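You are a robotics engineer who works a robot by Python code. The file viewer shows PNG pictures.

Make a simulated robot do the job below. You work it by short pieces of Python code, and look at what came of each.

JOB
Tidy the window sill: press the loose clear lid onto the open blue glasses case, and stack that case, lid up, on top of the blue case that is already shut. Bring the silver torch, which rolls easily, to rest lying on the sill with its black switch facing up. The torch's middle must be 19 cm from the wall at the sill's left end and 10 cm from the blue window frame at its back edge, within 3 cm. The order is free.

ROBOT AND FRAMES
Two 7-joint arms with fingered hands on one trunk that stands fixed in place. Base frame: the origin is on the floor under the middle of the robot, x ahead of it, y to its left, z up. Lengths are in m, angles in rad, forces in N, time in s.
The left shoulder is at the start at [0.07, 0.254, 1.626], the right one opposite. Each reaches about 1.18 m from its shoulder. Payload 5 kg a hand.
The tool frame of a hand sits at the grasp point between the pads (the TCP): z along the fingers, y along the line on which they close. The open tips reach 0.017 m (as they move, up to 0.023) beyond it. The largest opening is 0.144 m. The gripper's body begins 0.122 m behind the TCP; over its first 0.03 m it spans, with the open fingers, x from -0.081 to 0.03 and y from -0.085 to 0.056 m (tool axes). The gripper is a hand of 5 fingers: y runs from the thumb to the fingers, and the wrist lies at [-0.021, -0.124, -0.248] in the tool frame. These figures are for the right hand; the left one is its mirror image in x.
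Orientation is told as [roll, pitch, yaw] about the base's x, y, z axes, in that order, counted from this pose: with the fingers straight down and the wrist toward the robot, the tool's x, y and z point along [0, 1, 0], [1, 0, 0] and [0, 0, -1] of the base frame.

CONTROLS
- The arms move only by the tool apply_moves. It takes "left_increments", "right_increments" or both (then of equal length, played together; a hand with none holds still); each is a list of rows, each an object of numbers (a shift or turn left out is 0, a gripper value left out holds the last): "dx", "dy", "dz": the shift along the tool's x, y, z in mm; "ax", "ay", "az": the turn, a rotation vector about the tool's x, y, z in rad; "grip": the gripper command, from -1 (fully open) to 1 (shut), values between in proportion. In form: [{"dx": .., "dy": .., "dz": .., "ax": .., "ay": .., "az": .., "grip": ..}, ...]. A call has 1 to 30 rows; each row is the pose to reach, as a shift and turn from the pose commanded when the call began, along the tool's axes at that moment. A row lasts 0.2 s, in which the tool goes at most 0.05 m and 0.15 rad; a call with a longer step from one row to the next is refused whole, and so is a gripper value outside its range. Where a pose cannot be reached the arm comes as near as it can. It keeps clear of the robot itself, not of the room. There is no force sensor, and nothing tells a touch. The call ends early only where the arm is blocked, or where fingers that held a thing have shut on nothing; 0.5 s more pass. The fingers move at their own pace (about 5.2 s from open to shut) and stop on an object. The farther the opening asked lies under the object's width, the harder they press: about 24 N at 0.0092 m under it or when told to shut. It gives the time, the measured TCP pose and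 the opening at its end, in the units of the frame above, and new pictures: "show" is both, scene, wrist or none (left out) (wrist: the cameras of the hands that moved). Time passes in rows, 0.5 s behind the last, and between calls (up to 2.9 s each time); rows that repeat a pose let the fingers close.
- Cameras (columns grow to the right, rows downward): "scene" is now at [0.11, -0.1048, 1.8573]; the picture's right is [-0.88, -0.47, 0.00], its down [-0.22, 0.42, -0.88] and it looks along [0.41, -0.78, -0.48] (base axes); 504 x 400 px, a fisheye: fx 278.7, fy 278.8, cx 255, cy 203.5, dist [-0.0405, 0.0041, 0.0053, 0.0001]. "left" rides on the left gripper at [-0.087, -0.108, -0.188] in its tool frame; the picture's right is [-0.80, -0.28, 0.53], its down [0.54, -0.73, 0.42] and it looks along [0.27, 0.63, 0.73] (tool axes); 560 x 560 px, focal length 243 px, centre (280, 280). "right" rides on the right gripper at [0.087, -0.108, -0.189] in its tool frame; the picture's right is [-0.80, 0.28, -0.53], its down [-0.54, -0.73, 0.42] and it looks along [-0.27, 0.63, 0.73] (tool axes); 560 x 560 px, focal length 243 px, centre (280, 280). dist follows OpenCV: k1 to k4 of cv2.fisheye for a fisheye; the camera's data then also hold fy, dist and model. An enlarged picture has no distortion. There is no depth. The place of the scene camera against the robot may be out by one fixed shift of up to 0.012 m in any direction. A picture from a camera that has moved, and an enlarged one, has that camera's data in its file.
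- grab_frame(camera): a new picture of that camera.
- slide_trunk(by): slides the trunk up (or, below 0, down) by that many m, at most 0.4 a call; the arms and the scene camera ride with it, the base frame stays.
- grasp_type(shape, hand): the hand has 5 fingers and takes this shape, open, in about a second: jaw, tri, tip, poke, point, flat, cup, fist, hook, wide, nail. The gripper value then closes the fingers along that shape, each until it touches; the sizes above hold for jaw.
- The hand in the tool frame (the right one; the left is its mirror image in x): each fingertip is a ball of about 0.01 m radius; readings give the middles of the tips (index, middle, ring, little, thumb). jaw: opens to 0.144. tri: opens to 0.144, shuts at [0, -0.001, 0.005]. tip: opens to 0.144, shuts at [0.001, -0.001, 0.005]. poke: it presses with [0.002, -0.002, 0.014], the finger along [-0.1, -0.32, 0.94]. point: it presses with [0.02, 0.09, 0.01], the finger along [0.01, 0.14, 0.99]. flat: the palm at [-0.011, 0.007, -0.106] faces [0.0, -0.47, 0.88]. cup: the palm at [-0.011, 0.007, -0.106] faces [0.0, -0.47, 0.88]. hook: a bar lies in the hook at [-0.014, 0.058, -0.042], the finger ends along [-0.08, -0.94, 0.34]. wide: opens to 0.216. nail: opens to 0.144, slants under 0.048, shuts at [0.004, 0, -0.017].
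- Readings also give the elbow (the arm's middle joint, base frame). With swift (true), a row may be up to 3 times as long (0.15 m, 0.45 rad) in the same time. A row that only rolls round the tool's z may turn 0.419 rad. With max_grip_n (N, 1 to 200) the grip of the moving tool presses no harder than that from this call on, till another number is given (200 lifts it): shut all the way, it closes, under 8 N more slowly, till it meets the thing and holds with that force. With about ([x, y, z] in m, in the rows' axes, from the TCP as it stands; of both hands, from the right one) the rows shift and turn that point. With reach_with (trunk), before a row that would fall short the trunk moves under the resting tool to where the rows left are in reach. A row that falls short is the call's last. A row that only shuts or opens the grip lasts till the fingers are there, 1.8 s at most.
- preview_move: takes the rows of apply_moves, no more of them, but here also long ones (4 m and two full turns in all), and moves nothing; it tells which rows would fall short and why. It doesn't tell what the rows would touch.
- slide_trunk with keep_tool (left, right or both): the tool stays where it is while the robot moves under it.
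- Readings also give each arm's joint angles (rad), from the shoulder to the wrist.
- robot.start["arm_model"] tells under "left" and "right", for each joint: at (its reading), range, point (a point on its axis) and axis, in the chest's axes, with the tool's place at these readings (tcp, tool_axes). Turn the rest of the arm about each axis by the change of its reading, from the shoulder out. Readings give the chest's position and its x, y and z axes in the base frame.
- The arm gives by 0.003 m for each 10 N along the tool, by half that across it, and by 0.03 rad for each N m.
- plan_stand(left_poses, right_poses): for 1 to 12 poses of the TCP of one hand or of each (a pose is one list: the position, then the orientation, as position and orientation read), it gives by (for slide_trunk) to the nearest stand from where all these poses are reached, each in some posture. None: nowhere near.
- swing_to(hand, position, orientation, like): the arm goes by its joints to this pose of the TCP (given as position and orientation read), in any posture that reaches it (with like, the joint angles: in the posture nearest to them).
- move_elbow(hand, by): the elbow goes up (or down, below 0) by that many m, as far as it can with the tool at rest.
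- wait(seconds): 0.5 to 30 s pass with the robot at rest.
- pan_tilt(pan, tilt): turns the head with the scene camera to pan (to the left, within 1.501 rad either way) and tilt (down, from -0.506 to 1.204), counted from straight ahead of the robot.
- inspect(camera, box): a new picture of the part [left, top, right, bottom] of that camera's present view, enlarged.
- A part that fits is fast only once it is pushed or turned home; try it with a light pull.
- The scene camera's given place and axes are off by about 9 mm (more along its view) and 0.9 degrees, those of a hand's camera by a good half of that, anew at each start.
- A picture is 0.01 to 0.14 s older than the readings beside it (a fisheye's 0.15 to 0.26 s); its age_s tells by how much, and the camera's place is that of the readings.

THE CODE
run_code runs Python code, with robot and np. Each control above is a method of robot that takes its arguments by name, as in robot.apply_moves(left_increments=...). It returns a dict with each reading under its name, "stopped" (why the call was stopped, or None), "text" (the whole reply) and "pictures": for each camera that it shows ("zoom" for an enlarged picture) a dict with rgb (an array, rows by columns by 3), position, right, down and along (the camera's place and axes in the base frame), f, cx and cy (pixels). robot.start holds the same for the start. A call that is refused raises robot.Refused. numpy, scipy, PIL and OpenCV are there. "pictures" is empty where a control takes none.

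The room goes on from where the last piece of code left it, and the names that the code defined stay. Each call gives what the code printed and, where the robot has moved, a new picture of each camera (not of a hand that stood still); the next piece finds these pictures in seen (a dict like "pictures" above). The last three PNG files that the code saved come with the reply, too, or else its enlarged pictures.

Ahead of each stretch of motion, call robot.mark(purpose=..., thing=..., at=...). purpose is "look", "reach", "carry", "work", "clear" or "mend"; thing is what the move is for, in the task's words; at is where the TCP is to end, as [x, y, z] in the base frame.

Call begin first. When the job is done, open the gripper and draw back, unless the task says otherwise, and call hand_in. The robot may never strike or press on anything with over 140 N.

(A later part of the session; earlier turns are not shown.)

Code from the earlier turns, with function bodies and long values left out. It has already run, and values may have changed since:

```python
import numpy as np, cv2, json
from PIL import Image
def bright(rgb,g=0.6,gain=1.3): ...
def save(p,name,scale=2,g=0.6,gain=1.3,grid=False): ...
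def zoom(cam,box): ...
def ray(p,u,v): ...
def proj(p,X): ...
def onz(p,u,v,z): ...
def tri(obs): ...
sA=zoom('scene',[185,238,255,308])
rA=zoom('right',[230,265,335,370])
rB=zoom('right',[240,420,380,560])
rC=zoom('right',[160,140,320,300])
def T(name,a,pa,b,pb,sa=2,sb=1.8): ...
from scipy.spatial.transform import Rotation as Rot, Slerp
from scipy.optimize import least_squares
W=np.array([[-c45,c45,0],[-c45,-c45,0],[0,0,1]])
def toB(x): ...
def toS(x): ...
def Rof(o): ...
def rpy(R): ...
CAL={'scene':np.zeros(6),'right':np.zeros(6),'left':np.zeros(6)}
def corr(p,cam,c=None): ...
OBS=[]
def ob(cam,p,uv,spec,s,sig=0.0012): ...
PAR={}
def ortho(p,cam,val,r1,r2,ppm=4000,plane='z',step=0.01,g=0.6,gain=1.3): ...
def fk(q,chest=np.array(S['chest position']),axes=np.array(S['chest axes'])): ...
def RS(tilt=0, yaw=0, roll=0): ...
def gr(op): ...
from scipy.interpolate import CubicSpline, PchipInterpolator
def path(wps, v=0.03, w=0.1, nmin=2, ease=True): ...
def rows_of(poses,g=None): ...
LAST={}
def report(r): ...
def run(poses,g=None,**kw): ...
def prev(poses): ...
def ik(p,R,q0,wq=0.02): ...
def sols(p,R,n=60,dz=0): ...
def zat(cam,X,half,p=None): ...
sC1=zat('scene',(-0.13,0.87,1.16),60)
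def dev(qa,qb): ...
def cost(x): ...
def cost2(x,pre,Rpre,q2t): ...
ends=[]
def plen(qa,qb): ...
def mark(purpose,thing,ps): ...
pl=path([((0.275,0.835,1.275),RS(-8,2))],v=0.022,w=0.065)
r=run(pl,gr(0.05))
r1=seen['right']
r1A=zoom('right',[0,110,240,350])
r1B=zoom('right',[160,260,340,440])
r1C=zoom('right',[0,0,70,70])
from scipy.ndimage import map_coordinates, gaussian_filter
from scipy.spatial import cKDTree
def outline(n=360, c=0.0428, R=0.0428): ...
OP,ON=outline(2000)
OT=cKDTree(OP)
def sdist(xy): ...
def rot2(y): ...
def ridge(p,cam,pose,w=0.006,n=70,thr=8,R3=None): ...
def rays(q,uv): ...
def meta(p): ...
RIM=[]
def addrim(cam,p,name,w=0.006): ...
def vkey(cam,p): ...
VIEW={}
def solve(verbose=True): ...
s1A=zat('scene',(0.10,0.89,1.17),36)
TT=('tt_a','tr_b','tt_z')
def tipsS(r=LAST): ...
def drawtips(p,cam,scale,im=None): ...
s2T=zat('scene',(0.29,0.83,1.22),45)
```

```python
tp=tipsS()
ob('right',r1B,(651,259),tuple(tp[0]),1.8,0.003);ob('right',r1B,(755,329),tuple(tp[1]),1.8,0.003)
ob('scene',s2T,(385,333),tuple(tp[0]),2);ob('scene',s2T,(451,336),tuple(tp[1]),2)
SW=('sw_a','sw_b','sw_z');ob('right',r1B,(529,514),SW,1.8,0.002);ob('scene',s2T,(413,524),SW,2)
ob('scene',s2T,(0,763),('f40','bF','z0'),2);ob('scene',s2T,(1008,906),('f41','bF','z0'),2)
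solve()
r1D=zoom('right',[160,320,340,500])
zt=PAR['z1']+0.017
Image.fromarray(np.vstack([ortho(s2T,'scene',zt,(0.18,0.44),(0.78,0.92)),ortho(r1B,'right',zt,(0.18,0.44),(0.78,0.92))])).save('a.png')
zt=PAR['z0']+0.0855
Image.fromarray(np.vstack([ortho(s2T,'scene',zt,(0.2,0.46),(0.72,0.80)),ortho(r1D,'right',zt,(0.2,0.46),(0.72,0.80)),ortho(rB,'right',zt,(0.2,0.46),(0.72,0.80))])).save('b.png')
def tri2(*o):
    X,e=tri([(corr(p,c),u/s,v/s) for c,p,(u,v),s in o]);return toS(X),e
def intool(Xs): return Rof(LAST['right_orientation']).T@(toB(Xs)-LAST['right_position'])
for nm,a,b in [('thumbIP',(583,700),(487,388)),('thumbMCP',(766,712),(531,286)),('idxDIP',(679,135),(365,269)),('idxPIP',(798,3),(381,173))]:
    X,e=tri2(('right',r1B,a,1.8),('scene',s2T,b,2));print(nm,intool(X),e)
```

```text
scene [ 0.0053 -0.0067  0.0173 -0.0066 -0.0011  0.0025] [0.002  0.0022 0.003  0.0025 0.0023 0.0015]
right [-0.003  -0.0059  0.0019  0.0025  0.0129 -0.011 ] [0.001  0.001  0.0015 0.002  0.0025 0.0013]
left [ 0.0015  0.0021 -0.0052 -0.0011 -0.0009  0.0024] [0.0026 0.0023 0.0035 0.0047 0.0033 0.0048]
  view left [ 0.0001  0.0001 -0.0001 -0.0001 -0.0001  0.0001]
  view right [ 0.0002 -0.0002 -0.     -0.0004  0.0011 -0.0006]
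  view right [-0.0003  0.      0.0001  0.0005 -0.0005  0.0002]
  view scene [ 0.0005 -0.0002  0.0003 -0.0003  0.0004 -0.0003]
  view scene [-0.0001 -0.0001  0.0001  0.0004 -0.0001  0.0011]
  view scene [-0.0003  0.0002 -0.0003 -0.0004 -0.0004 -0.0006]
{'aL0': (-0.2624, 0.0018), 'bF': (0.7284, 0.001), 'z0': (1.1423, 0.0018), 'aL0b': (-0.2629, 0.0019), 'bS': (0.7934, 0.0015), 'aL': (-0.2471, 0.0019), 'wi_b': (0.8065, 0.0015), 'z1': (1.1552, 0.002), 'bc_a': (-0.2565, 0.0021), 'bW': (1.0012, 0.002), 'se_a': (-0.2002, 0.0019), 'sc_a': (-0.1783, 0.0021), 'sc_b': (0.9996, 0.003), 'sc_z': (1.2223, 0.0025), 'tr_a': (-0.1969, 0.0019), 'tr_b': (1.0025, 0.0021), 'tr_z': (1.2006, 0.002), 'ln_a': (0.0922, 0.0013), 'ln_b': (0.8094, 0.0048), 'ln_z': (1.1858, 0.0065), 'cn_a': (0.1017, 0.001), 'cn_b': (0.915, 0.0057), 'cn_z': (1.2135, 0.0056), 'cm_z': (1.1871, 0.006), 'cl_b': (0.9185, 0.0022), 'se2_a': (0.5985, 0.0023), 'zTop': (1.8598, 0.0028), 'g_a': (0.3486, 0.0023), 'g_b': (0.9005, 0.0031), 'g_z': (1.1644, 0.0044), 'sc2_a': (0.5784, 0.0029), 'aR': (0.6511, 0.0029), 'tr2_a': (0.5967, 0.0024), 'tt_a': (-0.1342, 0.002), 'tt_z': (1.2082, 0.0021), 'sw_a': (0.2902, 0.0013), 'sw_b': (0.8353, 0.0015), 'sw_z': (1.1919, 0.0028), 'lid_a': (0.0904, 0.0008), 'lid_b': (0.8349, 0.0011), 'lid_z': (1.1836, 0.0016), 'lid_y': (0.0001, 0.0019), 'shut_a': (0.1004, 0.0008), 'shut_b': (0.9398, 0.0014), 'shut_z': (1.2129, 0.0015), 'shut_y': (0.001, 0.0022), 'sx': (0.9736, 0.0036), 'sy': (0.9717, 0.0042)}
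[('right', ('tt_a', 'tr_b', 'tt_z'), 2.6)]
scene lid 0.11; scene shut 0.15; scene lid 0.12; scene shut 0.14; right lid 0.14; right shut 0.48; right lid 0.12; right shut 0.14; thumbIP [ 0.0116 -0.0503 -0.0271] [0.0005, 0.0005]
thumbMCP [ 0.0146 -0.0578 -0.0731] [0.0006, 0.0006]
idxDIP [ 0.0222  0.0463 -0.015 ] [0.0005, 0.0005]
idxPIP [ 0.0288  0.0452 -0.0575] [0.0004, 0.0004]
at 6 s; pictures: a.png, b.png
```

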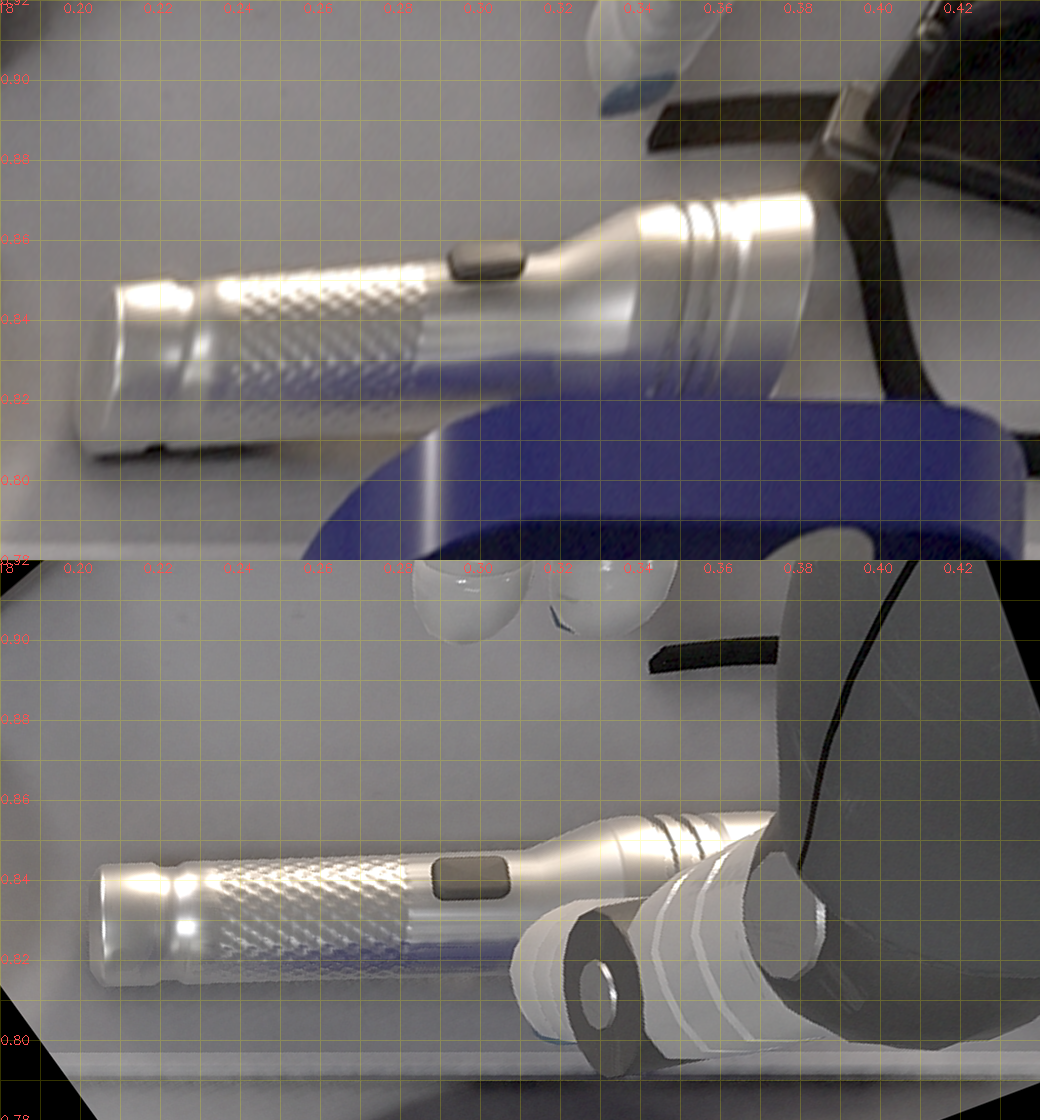

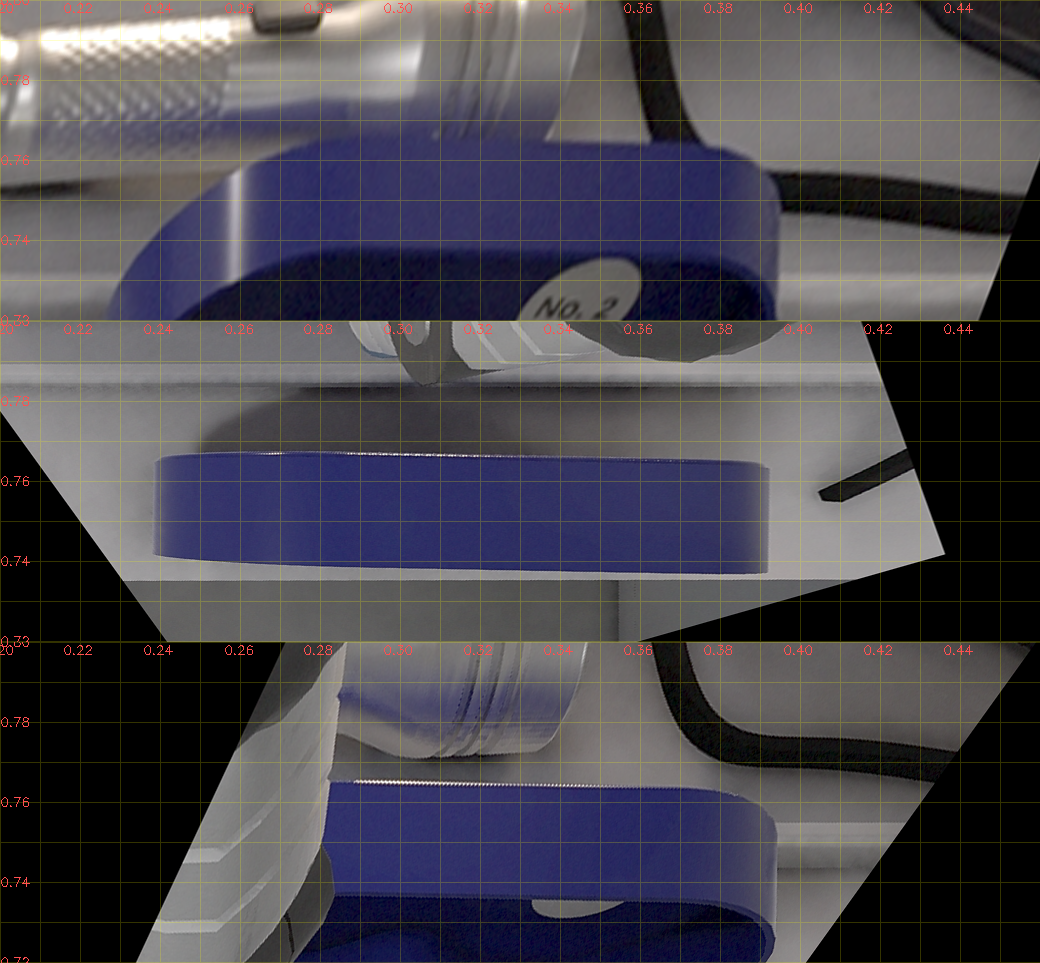

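```python
mark('reach','silver torch',(0.283,0.835,1.180))
pl=path([((0.281,0.838,1.235),RS(-8,1.5)),((0.283,0.835,1.180),RS(-8,1.5))],v=0.014)
r=run(pl)
def shot(cam,X,half,name,scale=1.8,tips=False,g=0.6):
    p=zat(cam,X,half)
    if tips: Image.fromarray(drawtips(p,cam,scale)).save(name)
    else: save(p,name,scale=scale,g=g)
    return p
print(tipsS())
r2B=shot('right',(0.28,0.82,1.18),100,'a.png');s3T=shot('scene',(0.29,0.83,1.19),38,'b.png',2)
```

```text
t 8.3 stopped None | TCP(sill) [0.2837 0.8325 1.1809] err mm [ 0.7 -2.5  0.9] rot err deg(sill) [-0.26  0.22  0.15] open 0.05
 q [0.428, 1.976, -1.257, 1.937, 0.901, -0.456, 1.424] elbow(sill) [0.4799 0.5047 1.7699] chest [0.0068, -0.0057, 1.625]
 tips [[0.0117, 0.0335, 0.0052], [-0.0122, 0.0353, 0.0046], [-0.0348, -0.0096, -0.0801], [-0.0507, -0.0105, -0.088], [0.0002, -0.0365, 0.0037]]
[[0.271  0.8646 1.171 ]
 [0.2949 0.8672 1.1712]
 [0.3187 0.8356 1.2614]
 [0.3347 0.8363 1.2693]
 [0.2846 0.7959 1.1825]]
at 8 s; pictures: scene, right, a.png, b.png
```

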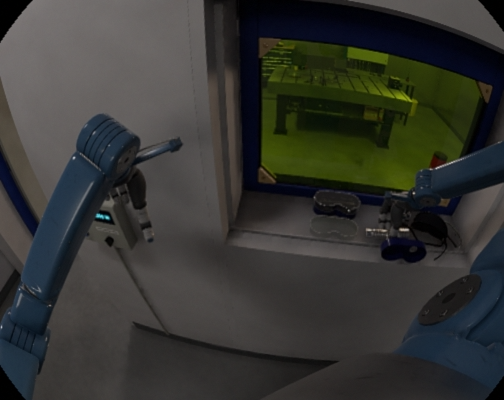

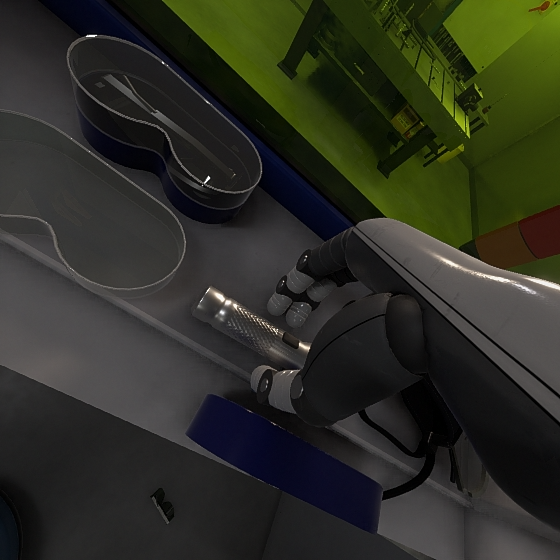

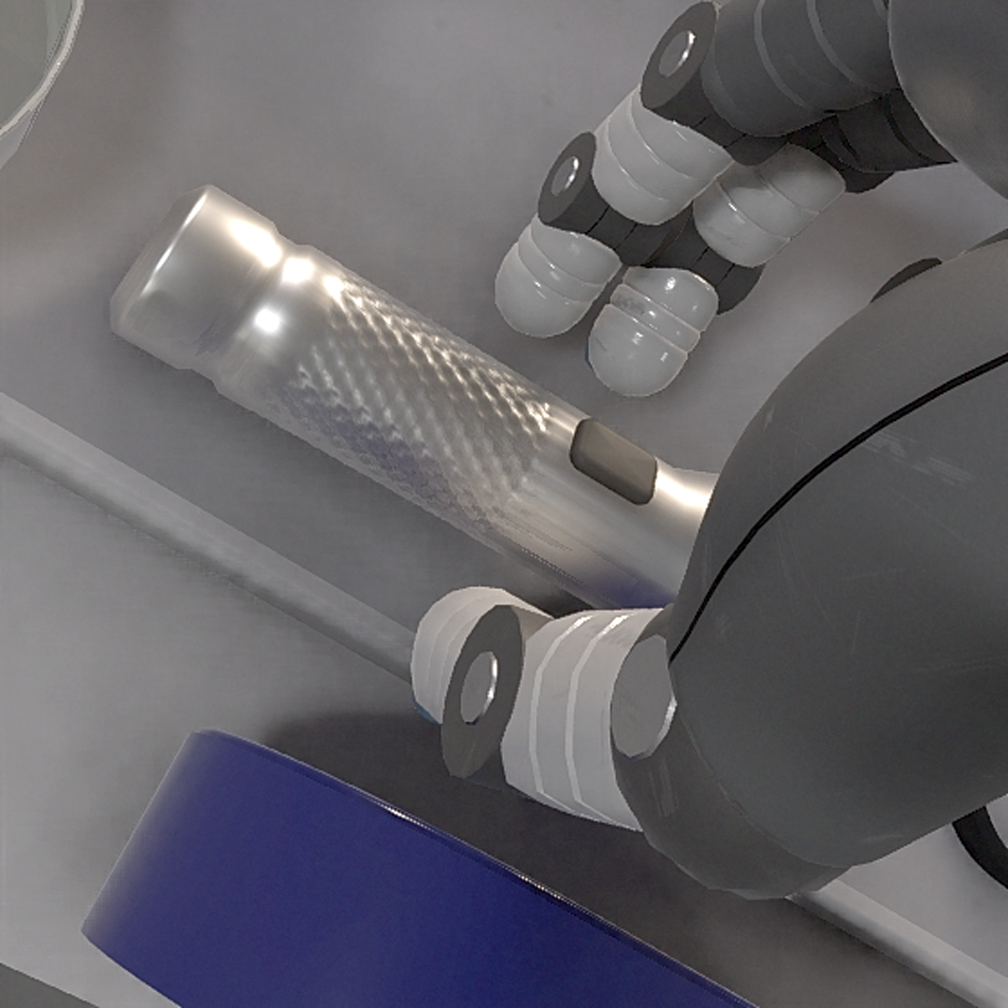

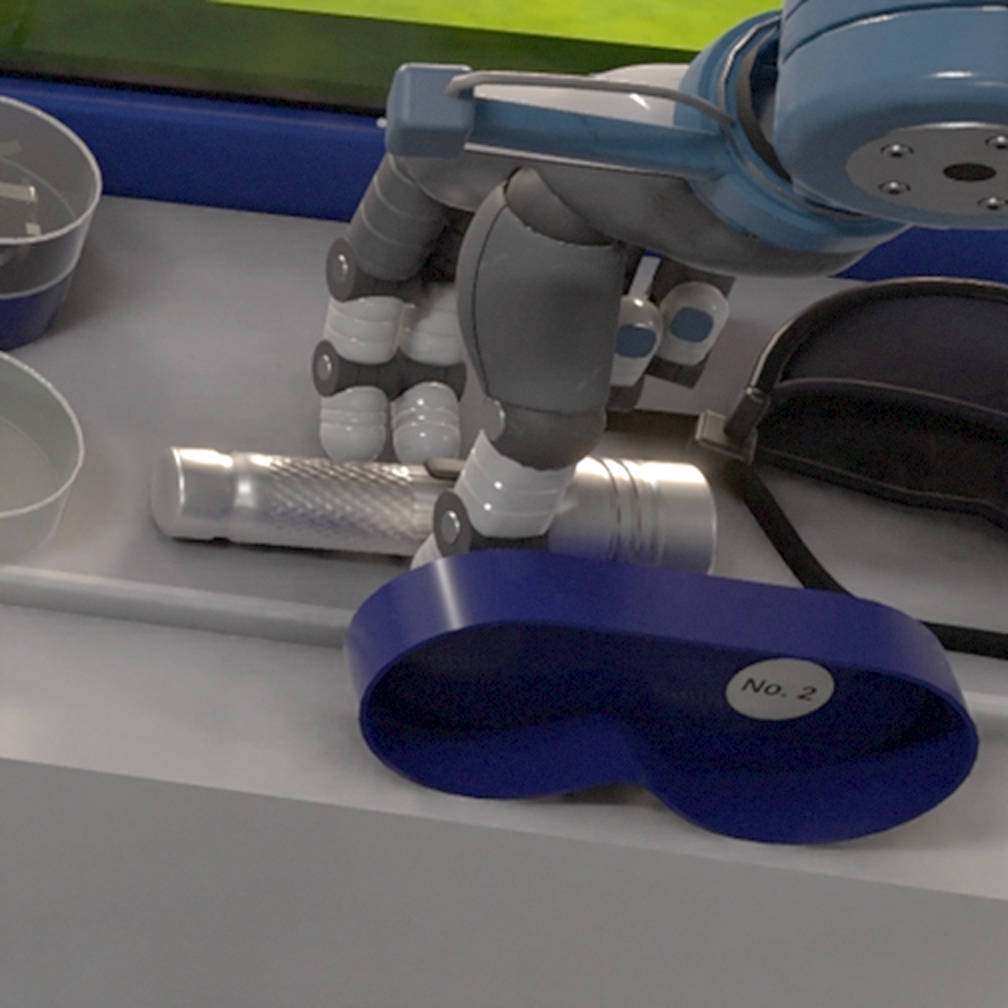

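```python
r2A=zoom('right',[0,25,280,305])
for nm in('lid','shut'): addrim('right',r2A,nm,0.005)
ob('right',r2B,(616,460),SW,1.8,0.002);ob('right',r2B,(0,962),('f50','bF','z0'),1.8)
solve()
zt=PAR['z1']+0.017
Image.fromarray(np.vstack([ortho(r2B,'right',zt,(0.18,0.44),(0.78,0.92))])).save('a.png')
```

```text
lid right 49
shut right 67
scene [ 0.005  -0.0066  0.0158 -0.0064 -0.0013  0.0026] [0.0019 0.0021 0.0026 0.0023 0.0022 0.0014]
right [-0.0036 -0.0064  0.0011  0.0025  0.014  -0.0114] [0.0008 0.0008 0.0013 0.0018 0.0014 0.0012]
left [ 0.001   0.0023 -0.0049 -0.0013 -0.0011  0.0025] [0.0025 0.0024 0.0034 0.0047 0.0033 0.0049]
  view left [ 0.      0.0001 -0.0001 -0.0001 -0.0001  0.0001]
  view right [ 0.0002 -0.0001  0.     -0.0004  0.0006 -0.0004]
  view right [-0.0001 -0.0004 -0.0001  0.0007  0.0003 -0.0005]
  view right [-0.0001  0.0003  0.0001 -0.0001 -0.0004  0.0004]
  view scene [ 0.0006 -0.0002  0.0003 -0.0002  0.0007 -0.0003]
  view scene [-0.0001 -0.0001  0.0001  0.0003 -0.0002  0.0011]
  view scene [-0.0004  0.0002 -0.0003 -0.0004 -0.0006 -0.0006]
{'aL0': (-0.2631, 0.0016), 'bF': (0.7279, 0.0008), 'z0': (1.1424, 0.0014), 'aL0b': (-0.2635, 0.0017), 'bS': (0.7931, 0.0012), 'aL': (-0.2478, 0.0017), 'wi_b': (0.8062, 0.0013), 'z1': (1.1552, 0.0017), 'bc_a': (-0.2572, 0.0019), 'bW': (1.0013, 0.0016), 'se_a': (-0.2009, 0.0017), 'sc_a': (-0.1789, 0.0019), 'sc_b': (0.9995, 0.0028), 'sc_z': (1.2225, 0.0024), 'tr_a': (-0.1976, 0.0018), 'tr_b': (1.0026, 0.0018), 'tr_z': (1.2007, 0.0018), 'ln_a': (0.0918, 0.0013), 'ln_b': (0.8092, 0.0047), 'ln_z': (1.1858, 0.0064), 'cn_a': (0.1014, 0.001), 'cn_b': (0.915, 0.0057), 'cn_z': (1.2135, 0.0056), 'cm_z': (1.187, 0.0059), 'cl_b': (0.9185, 0.0019), 'se2_a': (0.5991, 0.002), 'zTop': (1.8606, 0.0026), 'g_a': (0.3488, 0.0023), 'g_b':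 (0.9005, 0.003), 'g_z': (1.1645, 0.0043), 'sc2_a': (0.5788, 0.0027), 'aR': (0.6516, 0.0026), 'tr2_a': (0.5973, 0.002), 'tt_a': (-0.1347, 0.0019), 'tt_z': (1.2081, 0.0019), 'sw_a': (0.2902, 0.0012), 'sw_b': (0.835, 0.0013), 'sw_z': (1.1918, 0.0026), 'lid_a': (0.0901, 0.0007), 'lid_b': (0.8348, 0.0008), 'lid_z': (1.1835, 0.0012), 'lid_y': (-0.0004, 0.0018), 'shut_a': (0.1001, 0.0007), 'shut_b': (0.9399, 0.001), 'shut_z': (1.2129, 0.0012), 'shut_y': (0.0009, 0.002), 'sx': (0.9752, 0.003), 'sy': (0.9736, 0.0033)}
[('right', ('tt_a', 'tr_b', 'tt_z'), 2.9)]
scene lid 0.11; scene shut 0.15; scene lid 0.12; scene shut 0.15; right lid 0.14; right shut 0.5; right lid 0.12; right shut 0.13; right lid 0.1; right shut 0.15;
at 8 s; pictures: a.png
```

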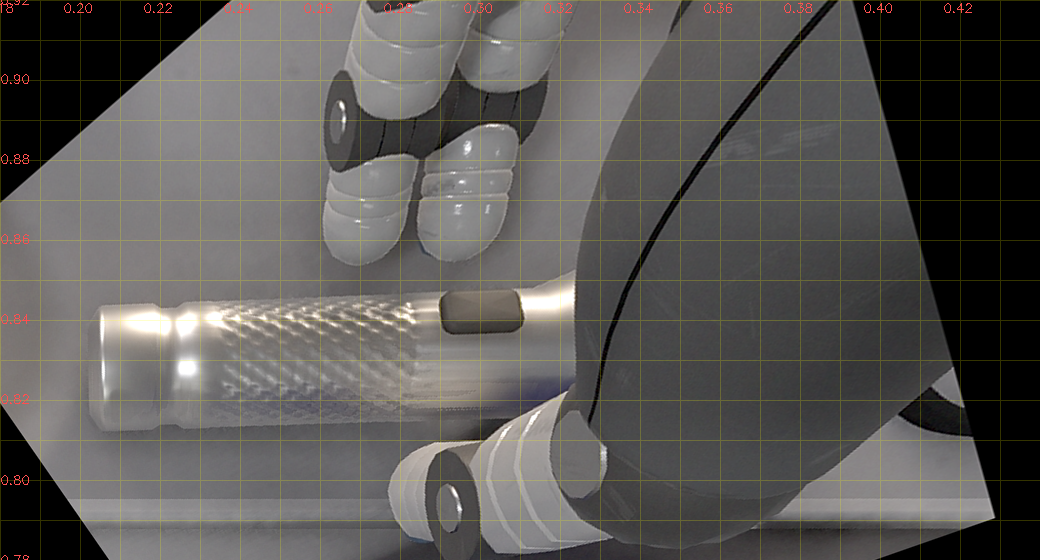

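```python
mark('reach','silver torch',(0.283,0.8345,1.1765))
pl=path([((0.283,0.8345,1.1765),RS(-8,1.5))],nmin=1,ease=False)
r=run(pl+[pl[-1]],[gr(0.046),1.0],max_grip_n=15)
print(tipsS())
r3B=shot('right',(0.28,0.82,1.18),100,'a.png')
```

```text
t 10.6 stopped None | TCP(sill) [0.284  0.8311 1.1772] err mm [ 1.  -3.4  0.7] rot err deg(sill) [-0.26  0.22  0.15] open 0.0255
 q [0.429, 1.97, -1.264, 1.936, 0.892, -0.456, 1.431] elbow(sill) [0.4817 0.5063 1.7685] chest [0.0067, -0.0056, 1.6251]
 tips [[0.012, 0.0221, 0.0046], [-0.0132, 0.0228, 0.005], [-0.0344, -0.0105, -0.0848], [-0.0512, -0.0093, -0.0945], [-0.0001, -0.023, 0.004]]
[[0.2713 0.852  1.1695]
 [0.2965 0.8534 1.1689]
 [0.3186 0.8339 1.2625]
 [0.3354 0.837  1.2719]
 [0.2847 0.8078 1.1765]]
at 11 s; pictures: scene, right, a.png
```

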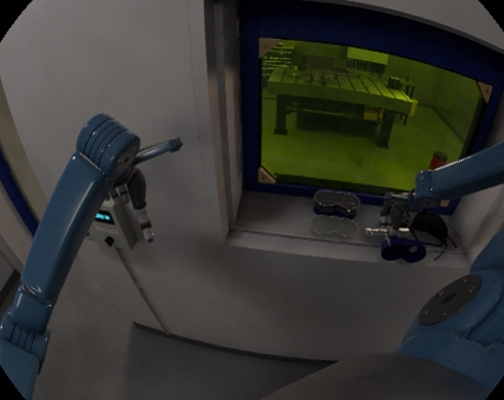

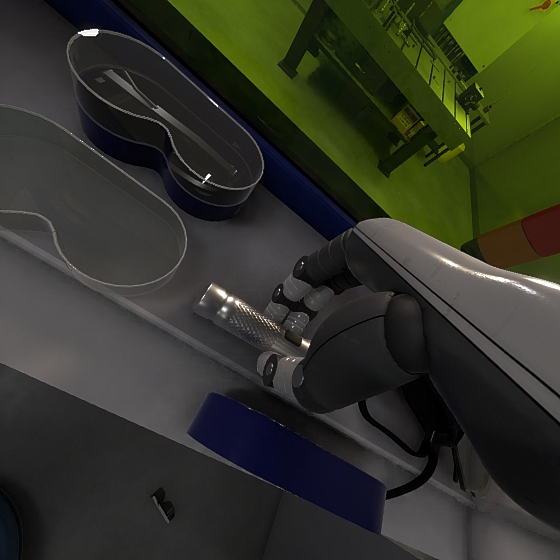

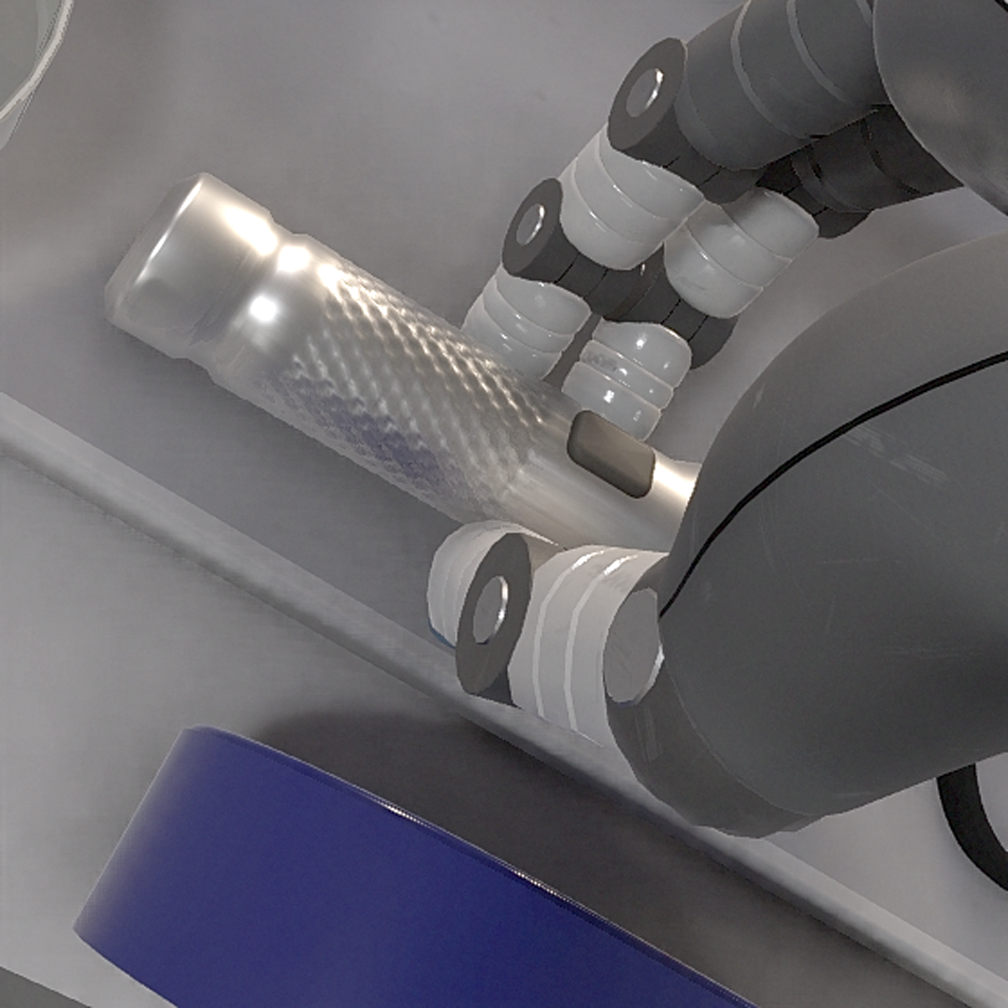

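```python
for uv in((275,312),(247,440),(213,583)): print(toS(onz(corr(sC1,'scene'),uv[0]/2,uv[1]/2,PAR['z1'])))
for uv in((672,338),(500,328),(300,313)): print(toS(onz(corr(rC,'right'),uv[0]/1.8,uv[1]/1.8,PAR['z1'])))
mark('carry','silver torch',(-0.066,0.897,1.177))
pl=path([((0.28,0.84,1.235),RS(-8,1.5)),((0.20,0.85,1.275),RS(-5,15)),((0.0,0.875,1.27),RS(2,58)),((-0.066,0.893,1.21),RS(5,68))],v=0.028,w=0.09)
prev(pl)
r=run(pl)
r4B=shot('right',toS(LAST['right_position']),110,'a.png');s4T=shot('scene',(-0.06,0.9,1.19),45,'b.png',2)
```

```text
[-0.2617  0.9906  1.1552]
[-0.2539  0.8969  1.1552]
[-0.2474  0.8055  1.1552]
[-0.2615  0.9892  1.1552]
[-0.2542  0.8961  1.1552]
[-0.2488  0.807   1.1552]
20 every row is in reach
right fingertips at the last pose, as now bent (base frame): [[0.692, -0.563, 1.208], [0.701, -0.586, 1.208], [0.673, -0.622, 1.295], [0.679, -0.637, 1.304], [0.655, -0.592, 1.205]]
t 15.1 stopped None | TCP(sill) [-0.0649  0.8893  1.2101] err mm [ 1.1 -3.7  0.1] rot err deg(sill) [-0.37  0.01  0.01] open 0.0255
 q [0.209, 1.393, -0.422, 1.709, 1.569, -0.674, -0.3] elbow(sill) [0.4194 0.5926 1.5365] chest [0.0083, -0.0051, 1.6252]
 tips [[0.012, 0.0221, 0.0046], [-0.0132, 0.0228, 0.005], [-0.0354, -0.0063, -0.0932], [-0.0532, -0.0074, -0.0996], [-0.0001, -0.023, 0.004]]
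at 15 s; pictures: scene, right, a.png, b.png
```

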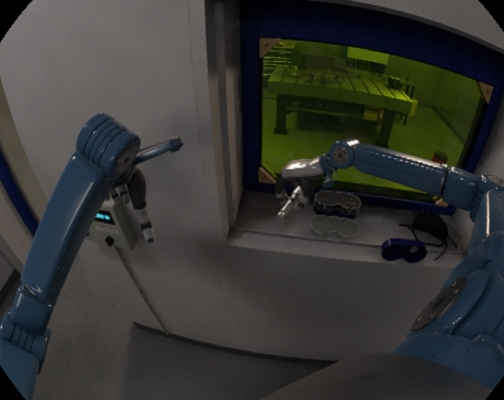

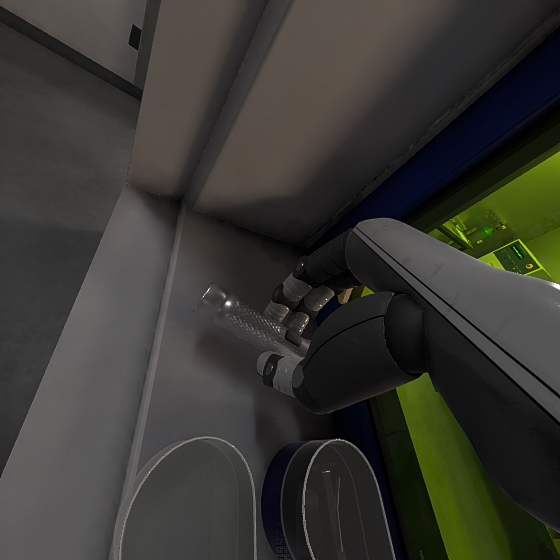

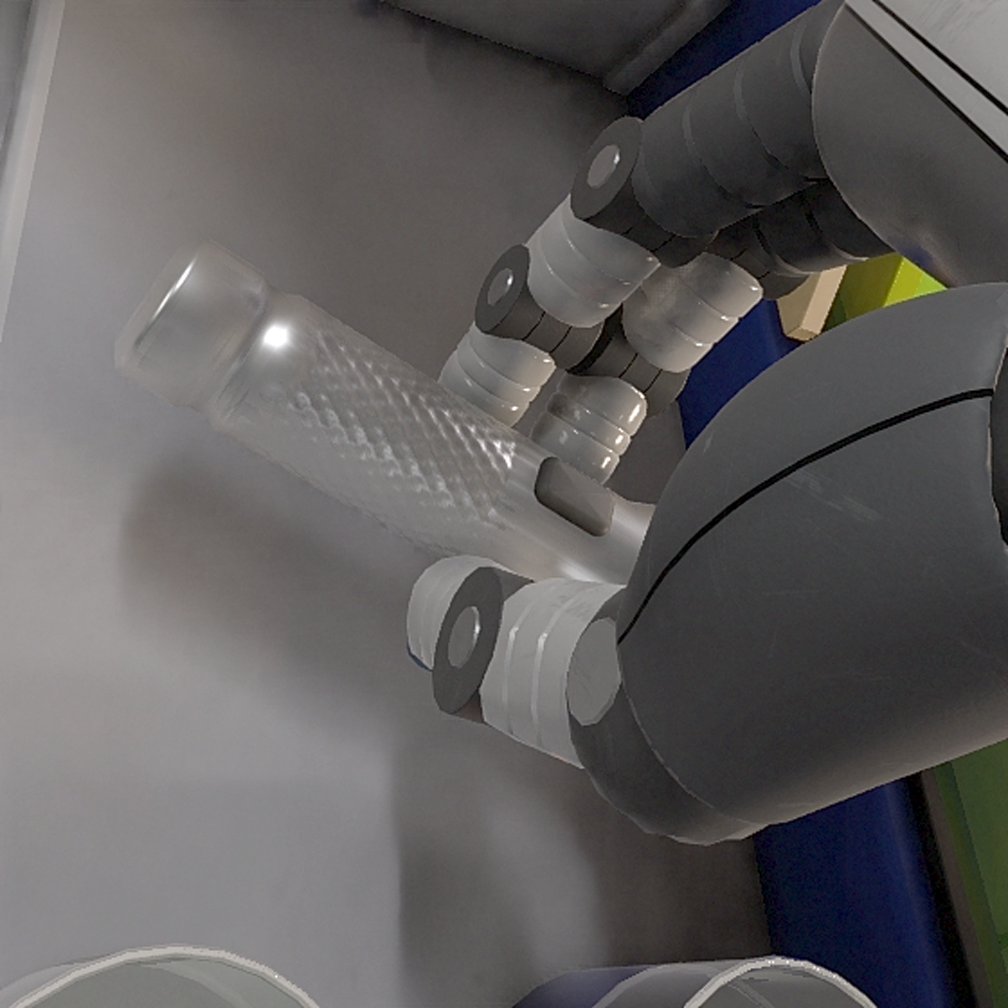

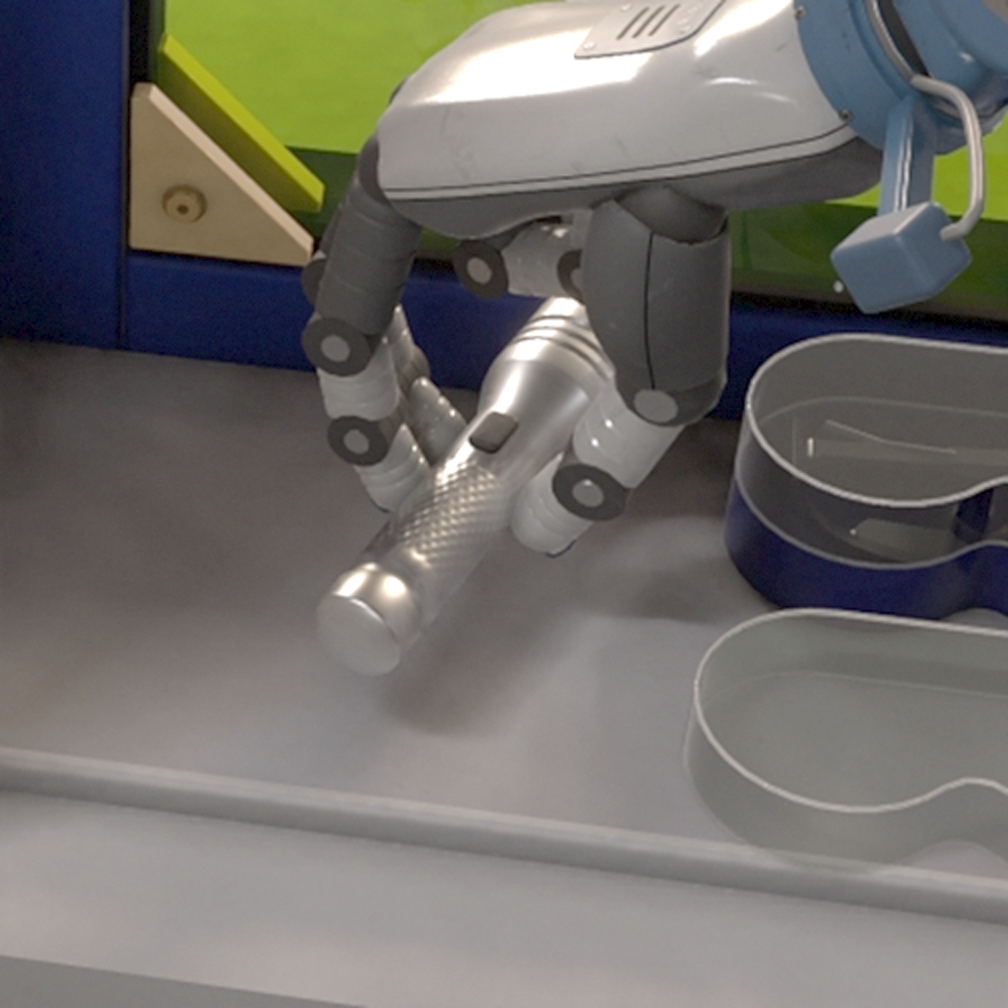

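```python
mark('carry','silver torch',(-0.067,0.899,1.1766))
pl=path([((-0.067,0.899,1.1766),RS(5,68))],v=0.009)
r=run(pl)
mark('clear','silver torch',(-0.067,0.899,1.1766))
r=run([pl[-1]],[gr(0.046)])
r5B=shot('right',toS(LAST['right_position']),110,'a.png');s5T=shot('scene',(-0.06,0.9,1.19),45,'b.png',2)
```

```text
t 16.7 stopped None | TCP(sill) [-0.0654  0.8961  1.1785] err mm [ 1.6 -2.9  1.9] rot err deg(sill) [-0.29  0.04  0.  ] open 0.0264
 q [0.211, 1.333, -0.436, 1.658, 1.548, -0.665, -0.342] elbow(sill) [0.4091 0.5884 1.5139] chest [0.0078, -0.0049, 1.6253]
 tips [[0.0122, 0.0215, 0.0049], [-0.0114, 0.0212, 0.0044], [-0.0364, -0.0074, -0.093], [-0.0532, -0.0074, -0.0996], [-0.0003, -0.0242, 0.0034]]
t 18.4 stopped None | TCP(sill) [-0.0655  0.8963  1.1763] err mm [ 1.5 -2.7 -0.3] rot err deg(sill) [-0.16  0.05  0.05] open 0.0459
 q [0.211, 1.333, -0.438, 1.658, 1.546, -0.665, -0.342] elbow(sill) [0.4091 0.5884 1.5139] chest [0.0081, -0.005, 1.6252]
 tips [[0.0118, 0.0338, 0.0055], [-0.0117, 0.0334, 0.0054], [-0.0352, -0.0099, -0.0811], [-0.0514, -0.0116, -0.0881], [0.0001, -0.0337, 0.004]]
at 18 s; pictures: scene, right, a.png, b.png
```

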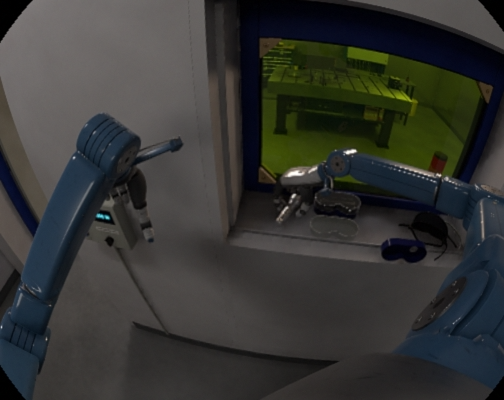

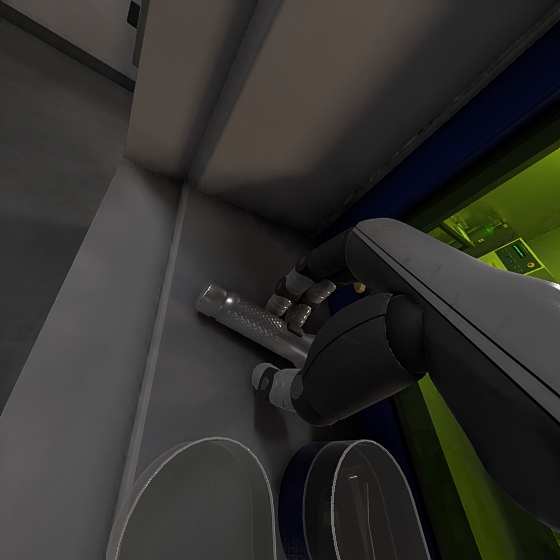

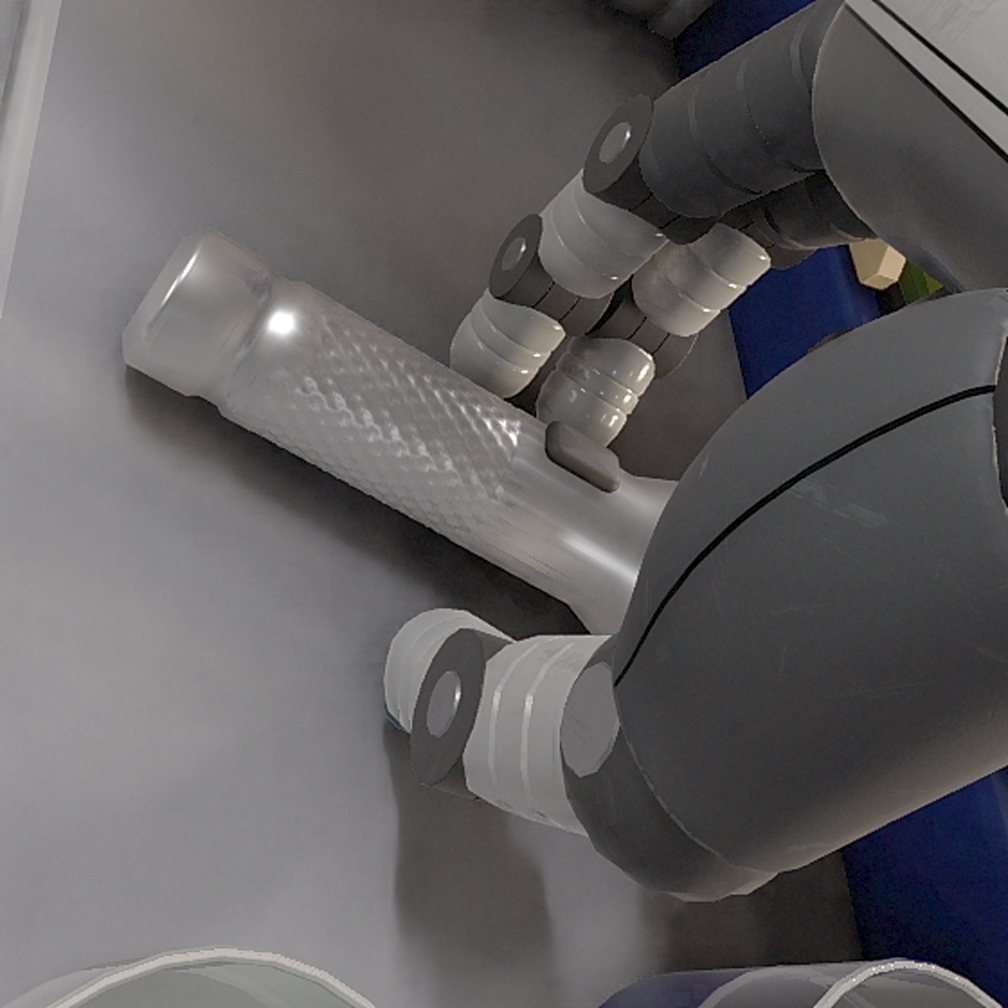

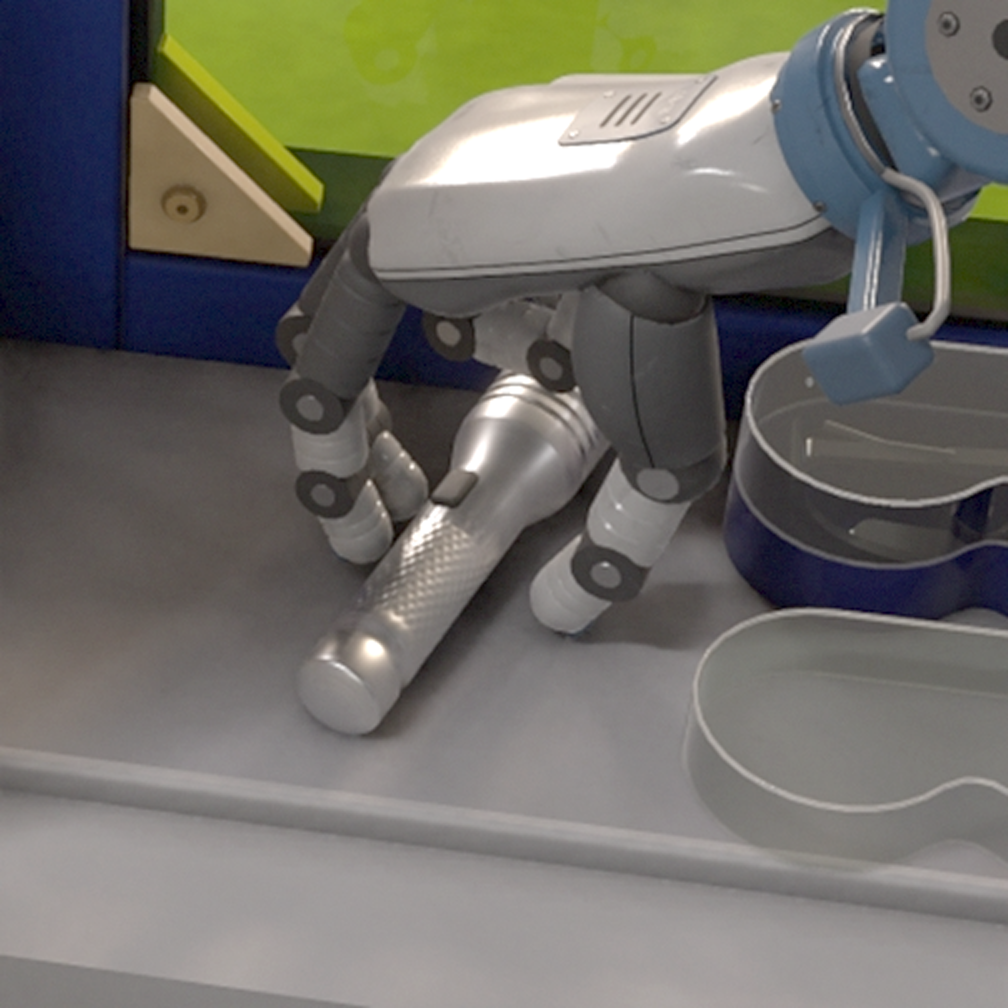

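```python
r6B=shot('right',toS(LAST['right_position']),110,'a.png');s6T=zat('scene',(-0.06,0.9,1.19),45)
print(tri2(('right',r4B,(578,494),1.8),('scene',s4T,(493,429),2)))
print(tri2(('right',r5B,(587,452),1.8),('scene',s5T,(453,486),2)))
print(tipsS())
zt=PAR['z1']+0.0175
Image.fromarray(np.hstack([ortho(r6B,'right',zt,(-0.14,0.0),(0.79,1.0)),ortho(s6T,'scene',zt,(-0.14,0.0),(0.79,1.0))])).save('b.png')
```

```text
(array([-0.062 ,  0.8941,  1.2275]), [0.0002, 0.0002])
(array([-0.0726,  0.9053,  1.1927]), [0.0001, 0.0001])
[[-0.1016  0.8981  1.1738]
 [-0.0925  0.9197  1.1738]
 [-0.0366  0.9228  1.2561]
 [-0.0284  0.937   1.2629]
 [-0.0348  0.8837  1.1694]]
at 18 s; pictures: a.png, b.png
```

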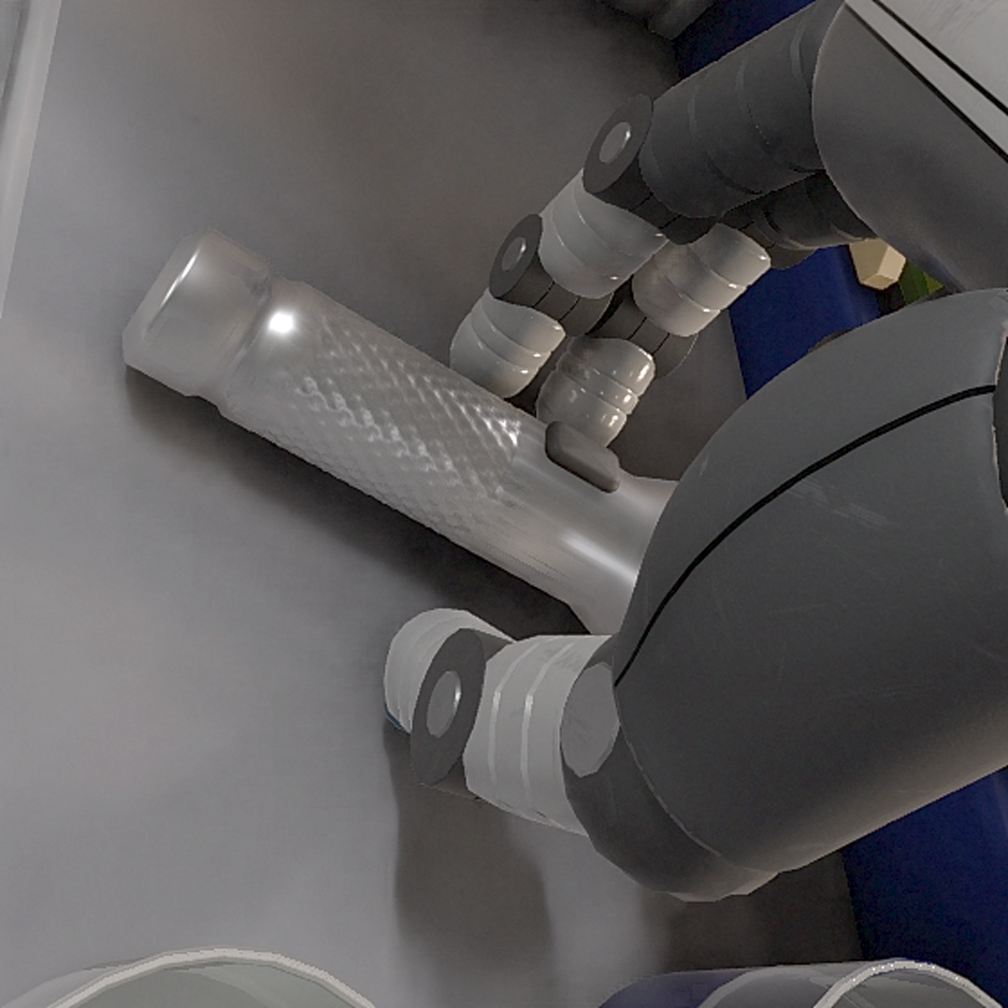

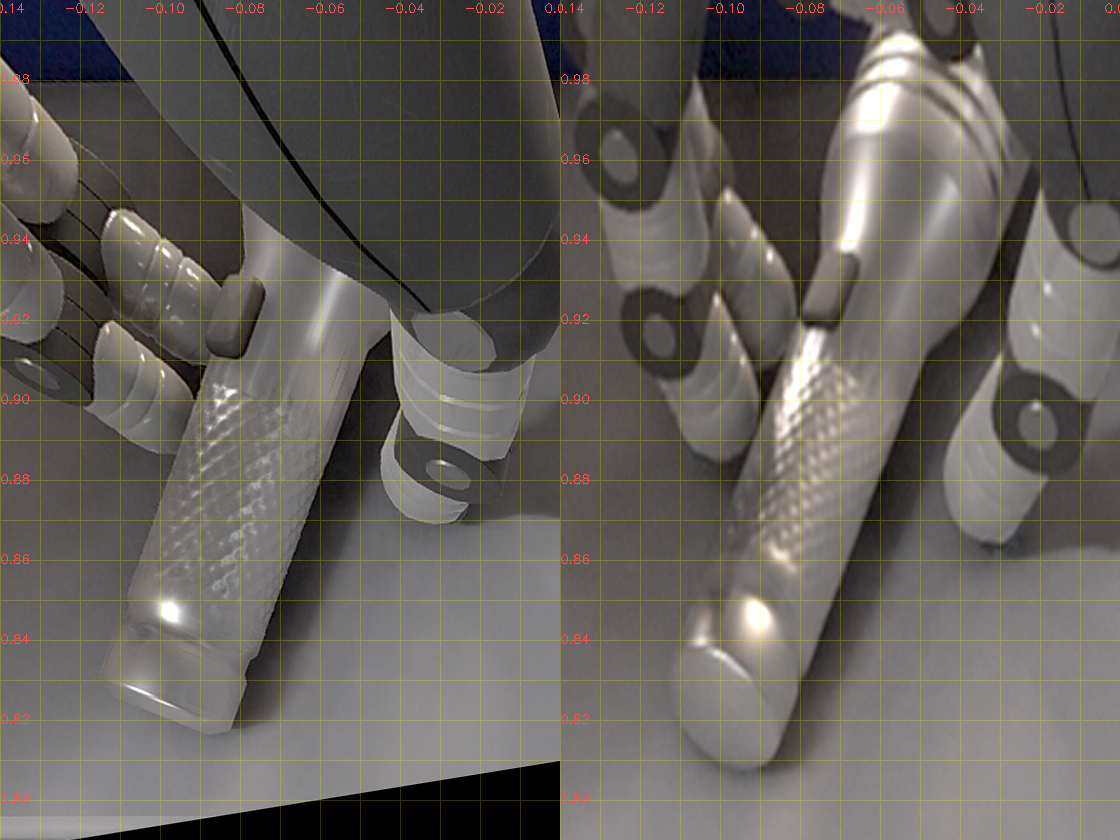

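```python
qn=np.array(LAST['right_joint angles'])
up=((-0.069,0.897,1.25),RS(5,68))
for mid in ([((0.08,0.72,1.30),RS(45,35))],[((0.03,0.74,1.31),RS(50,55))],[((0.1,0.74,1.30),RS(30,20))]):
    pl=path([up]+mid+[((0.31,0.66,1.235),RS(90,0)),((0.32,0.75,1.227),RS(90,-1))],v=0.045,w=0.14)
    prev(pl)
q=qn.copy()
for st in (up,((-0.04,0.80,1.29),RS(15,60)),((0.05,0.76,1.29),RS(30,45))):
    q,e=ik(toB(st[0]),st[1],q)
    for pre,Rp,qe in ends[:3]:
        print(st[0],q.round(2),qe.round(2),round(dev(q,qe),3),round(plen(q,qe),3))
```

```text
20 every row is in reach
right fingertips at the last pose, as now bent (base frame): [[0.315, -0.751, 1.261], [0.297, -0.768, 1.261], [0.22, -0.721, 1.218], [0.204, -0.727, 1.216], [0.305, -0.758, 1.194]]
21 right hand would fall short: row 13, 15, 16, 17, 18, 19, 20, 21 (row 13: the arm would meet the robot's body; short by 0.005 m and 0.017 rad; another posture of the arm reaches the last pose; with reach_with the robot looks for a place from which the rows are in reach)
right fingertips at the last pose, as now bent (base frame): [[0.315, -0.751, 1.261], [0.297, -0.768, 1.261], [0.22, -0.721, 1.218], [0.204, -0.727, 1.216], [0.305, -0.758, 1.194]]
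21 right hand would fall short: row 11, 15, 16, 17, 18, 19, 20, 21 (row 11: joint 4 at its end (1 is at the shoulder); short by 0.034 m and 0.14 rad; another posture of the arm reaches the last pose; with reach_with the robot looks for a place from which the rows are in reach)
right fingertips at the last pose, as now bent (base frame): [[0.315, -0.751, 1.261], [0.297, -0.768, 1.261], [0.22, -0.721, 1.218], [0.204, -0.727, 1.216], [0.305, -0.758, 1.194]]
(-0.069, 0.897, 1.25) [ 0.28  1.38 -0.41  1.69  1.57 -0.76 -0.3 ] [-0.84  0.    0.71  1.87  0.47  1.    0.09] 0.12 0.701
(-0.069, 0.897, 1.25) [ 0.28  1.38 -0.41  1.69  1.57 -0.76 -0.3 ] [-1.04  0.3   0.44  1.87  0.87  1.24 -0.24] 0.125 0.675
(-0.069, 0.897, 1.25) [ 0.28  1.38 -0.41  1.69  1.57 -0.76 -0.3 ] [-1.1   0.45  0.34  1.87  1.02  1.38 -0.35] 0.127 0.665
(-0.04, 0.8, 1.29) [ 0.58  1.77 -1.02  2.09  1.07 -0.23  0.5 ] [-0.84  0.    0.71  1.87  0.47  1.    0.09] 0.281 0.975
(-0.04, 0.8, 1.29) [ 0.58  1.77 -1.02  2.09  1.07 -0.23  0.5 ] [-1.04  0.3   0.44  1.87  0.87  1.24 -0.24] 0.243 0.848
(-0.04, 0.8, 1.29) [ 0.58  1.77 -1.02  2.09  1.07 -0.23  0.5 ] [-1.1   0.45  0.34  1.87  1.02  1.38 -0.35] 0.227 0.803
(0.05, 0.76, 1.29) [ 1.87  2.15 -2.23  2.3   0.4  -0.31  0.84] [-0.84  0.    0.71  1.87  0.47  1.    0.09] 0.513 1.391
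(0.05, 0.76, 1.29) [ 1.87  2.15 -2.23  2.3   0.4  -0.31  0.84] [-1.04  0.3   0.44  1.87  0.87  1.24 -0.24] 0.433 1.174
(0.05, 0.76, 1.29) [ 1.87  2.15 -2.23  2.3   0.4  -0.31  0.84] [-1.1   0.45  0.34  1.87  1.02  1.38 -0.35] 0.396 1.078
at 18 s; pictures: scene
```

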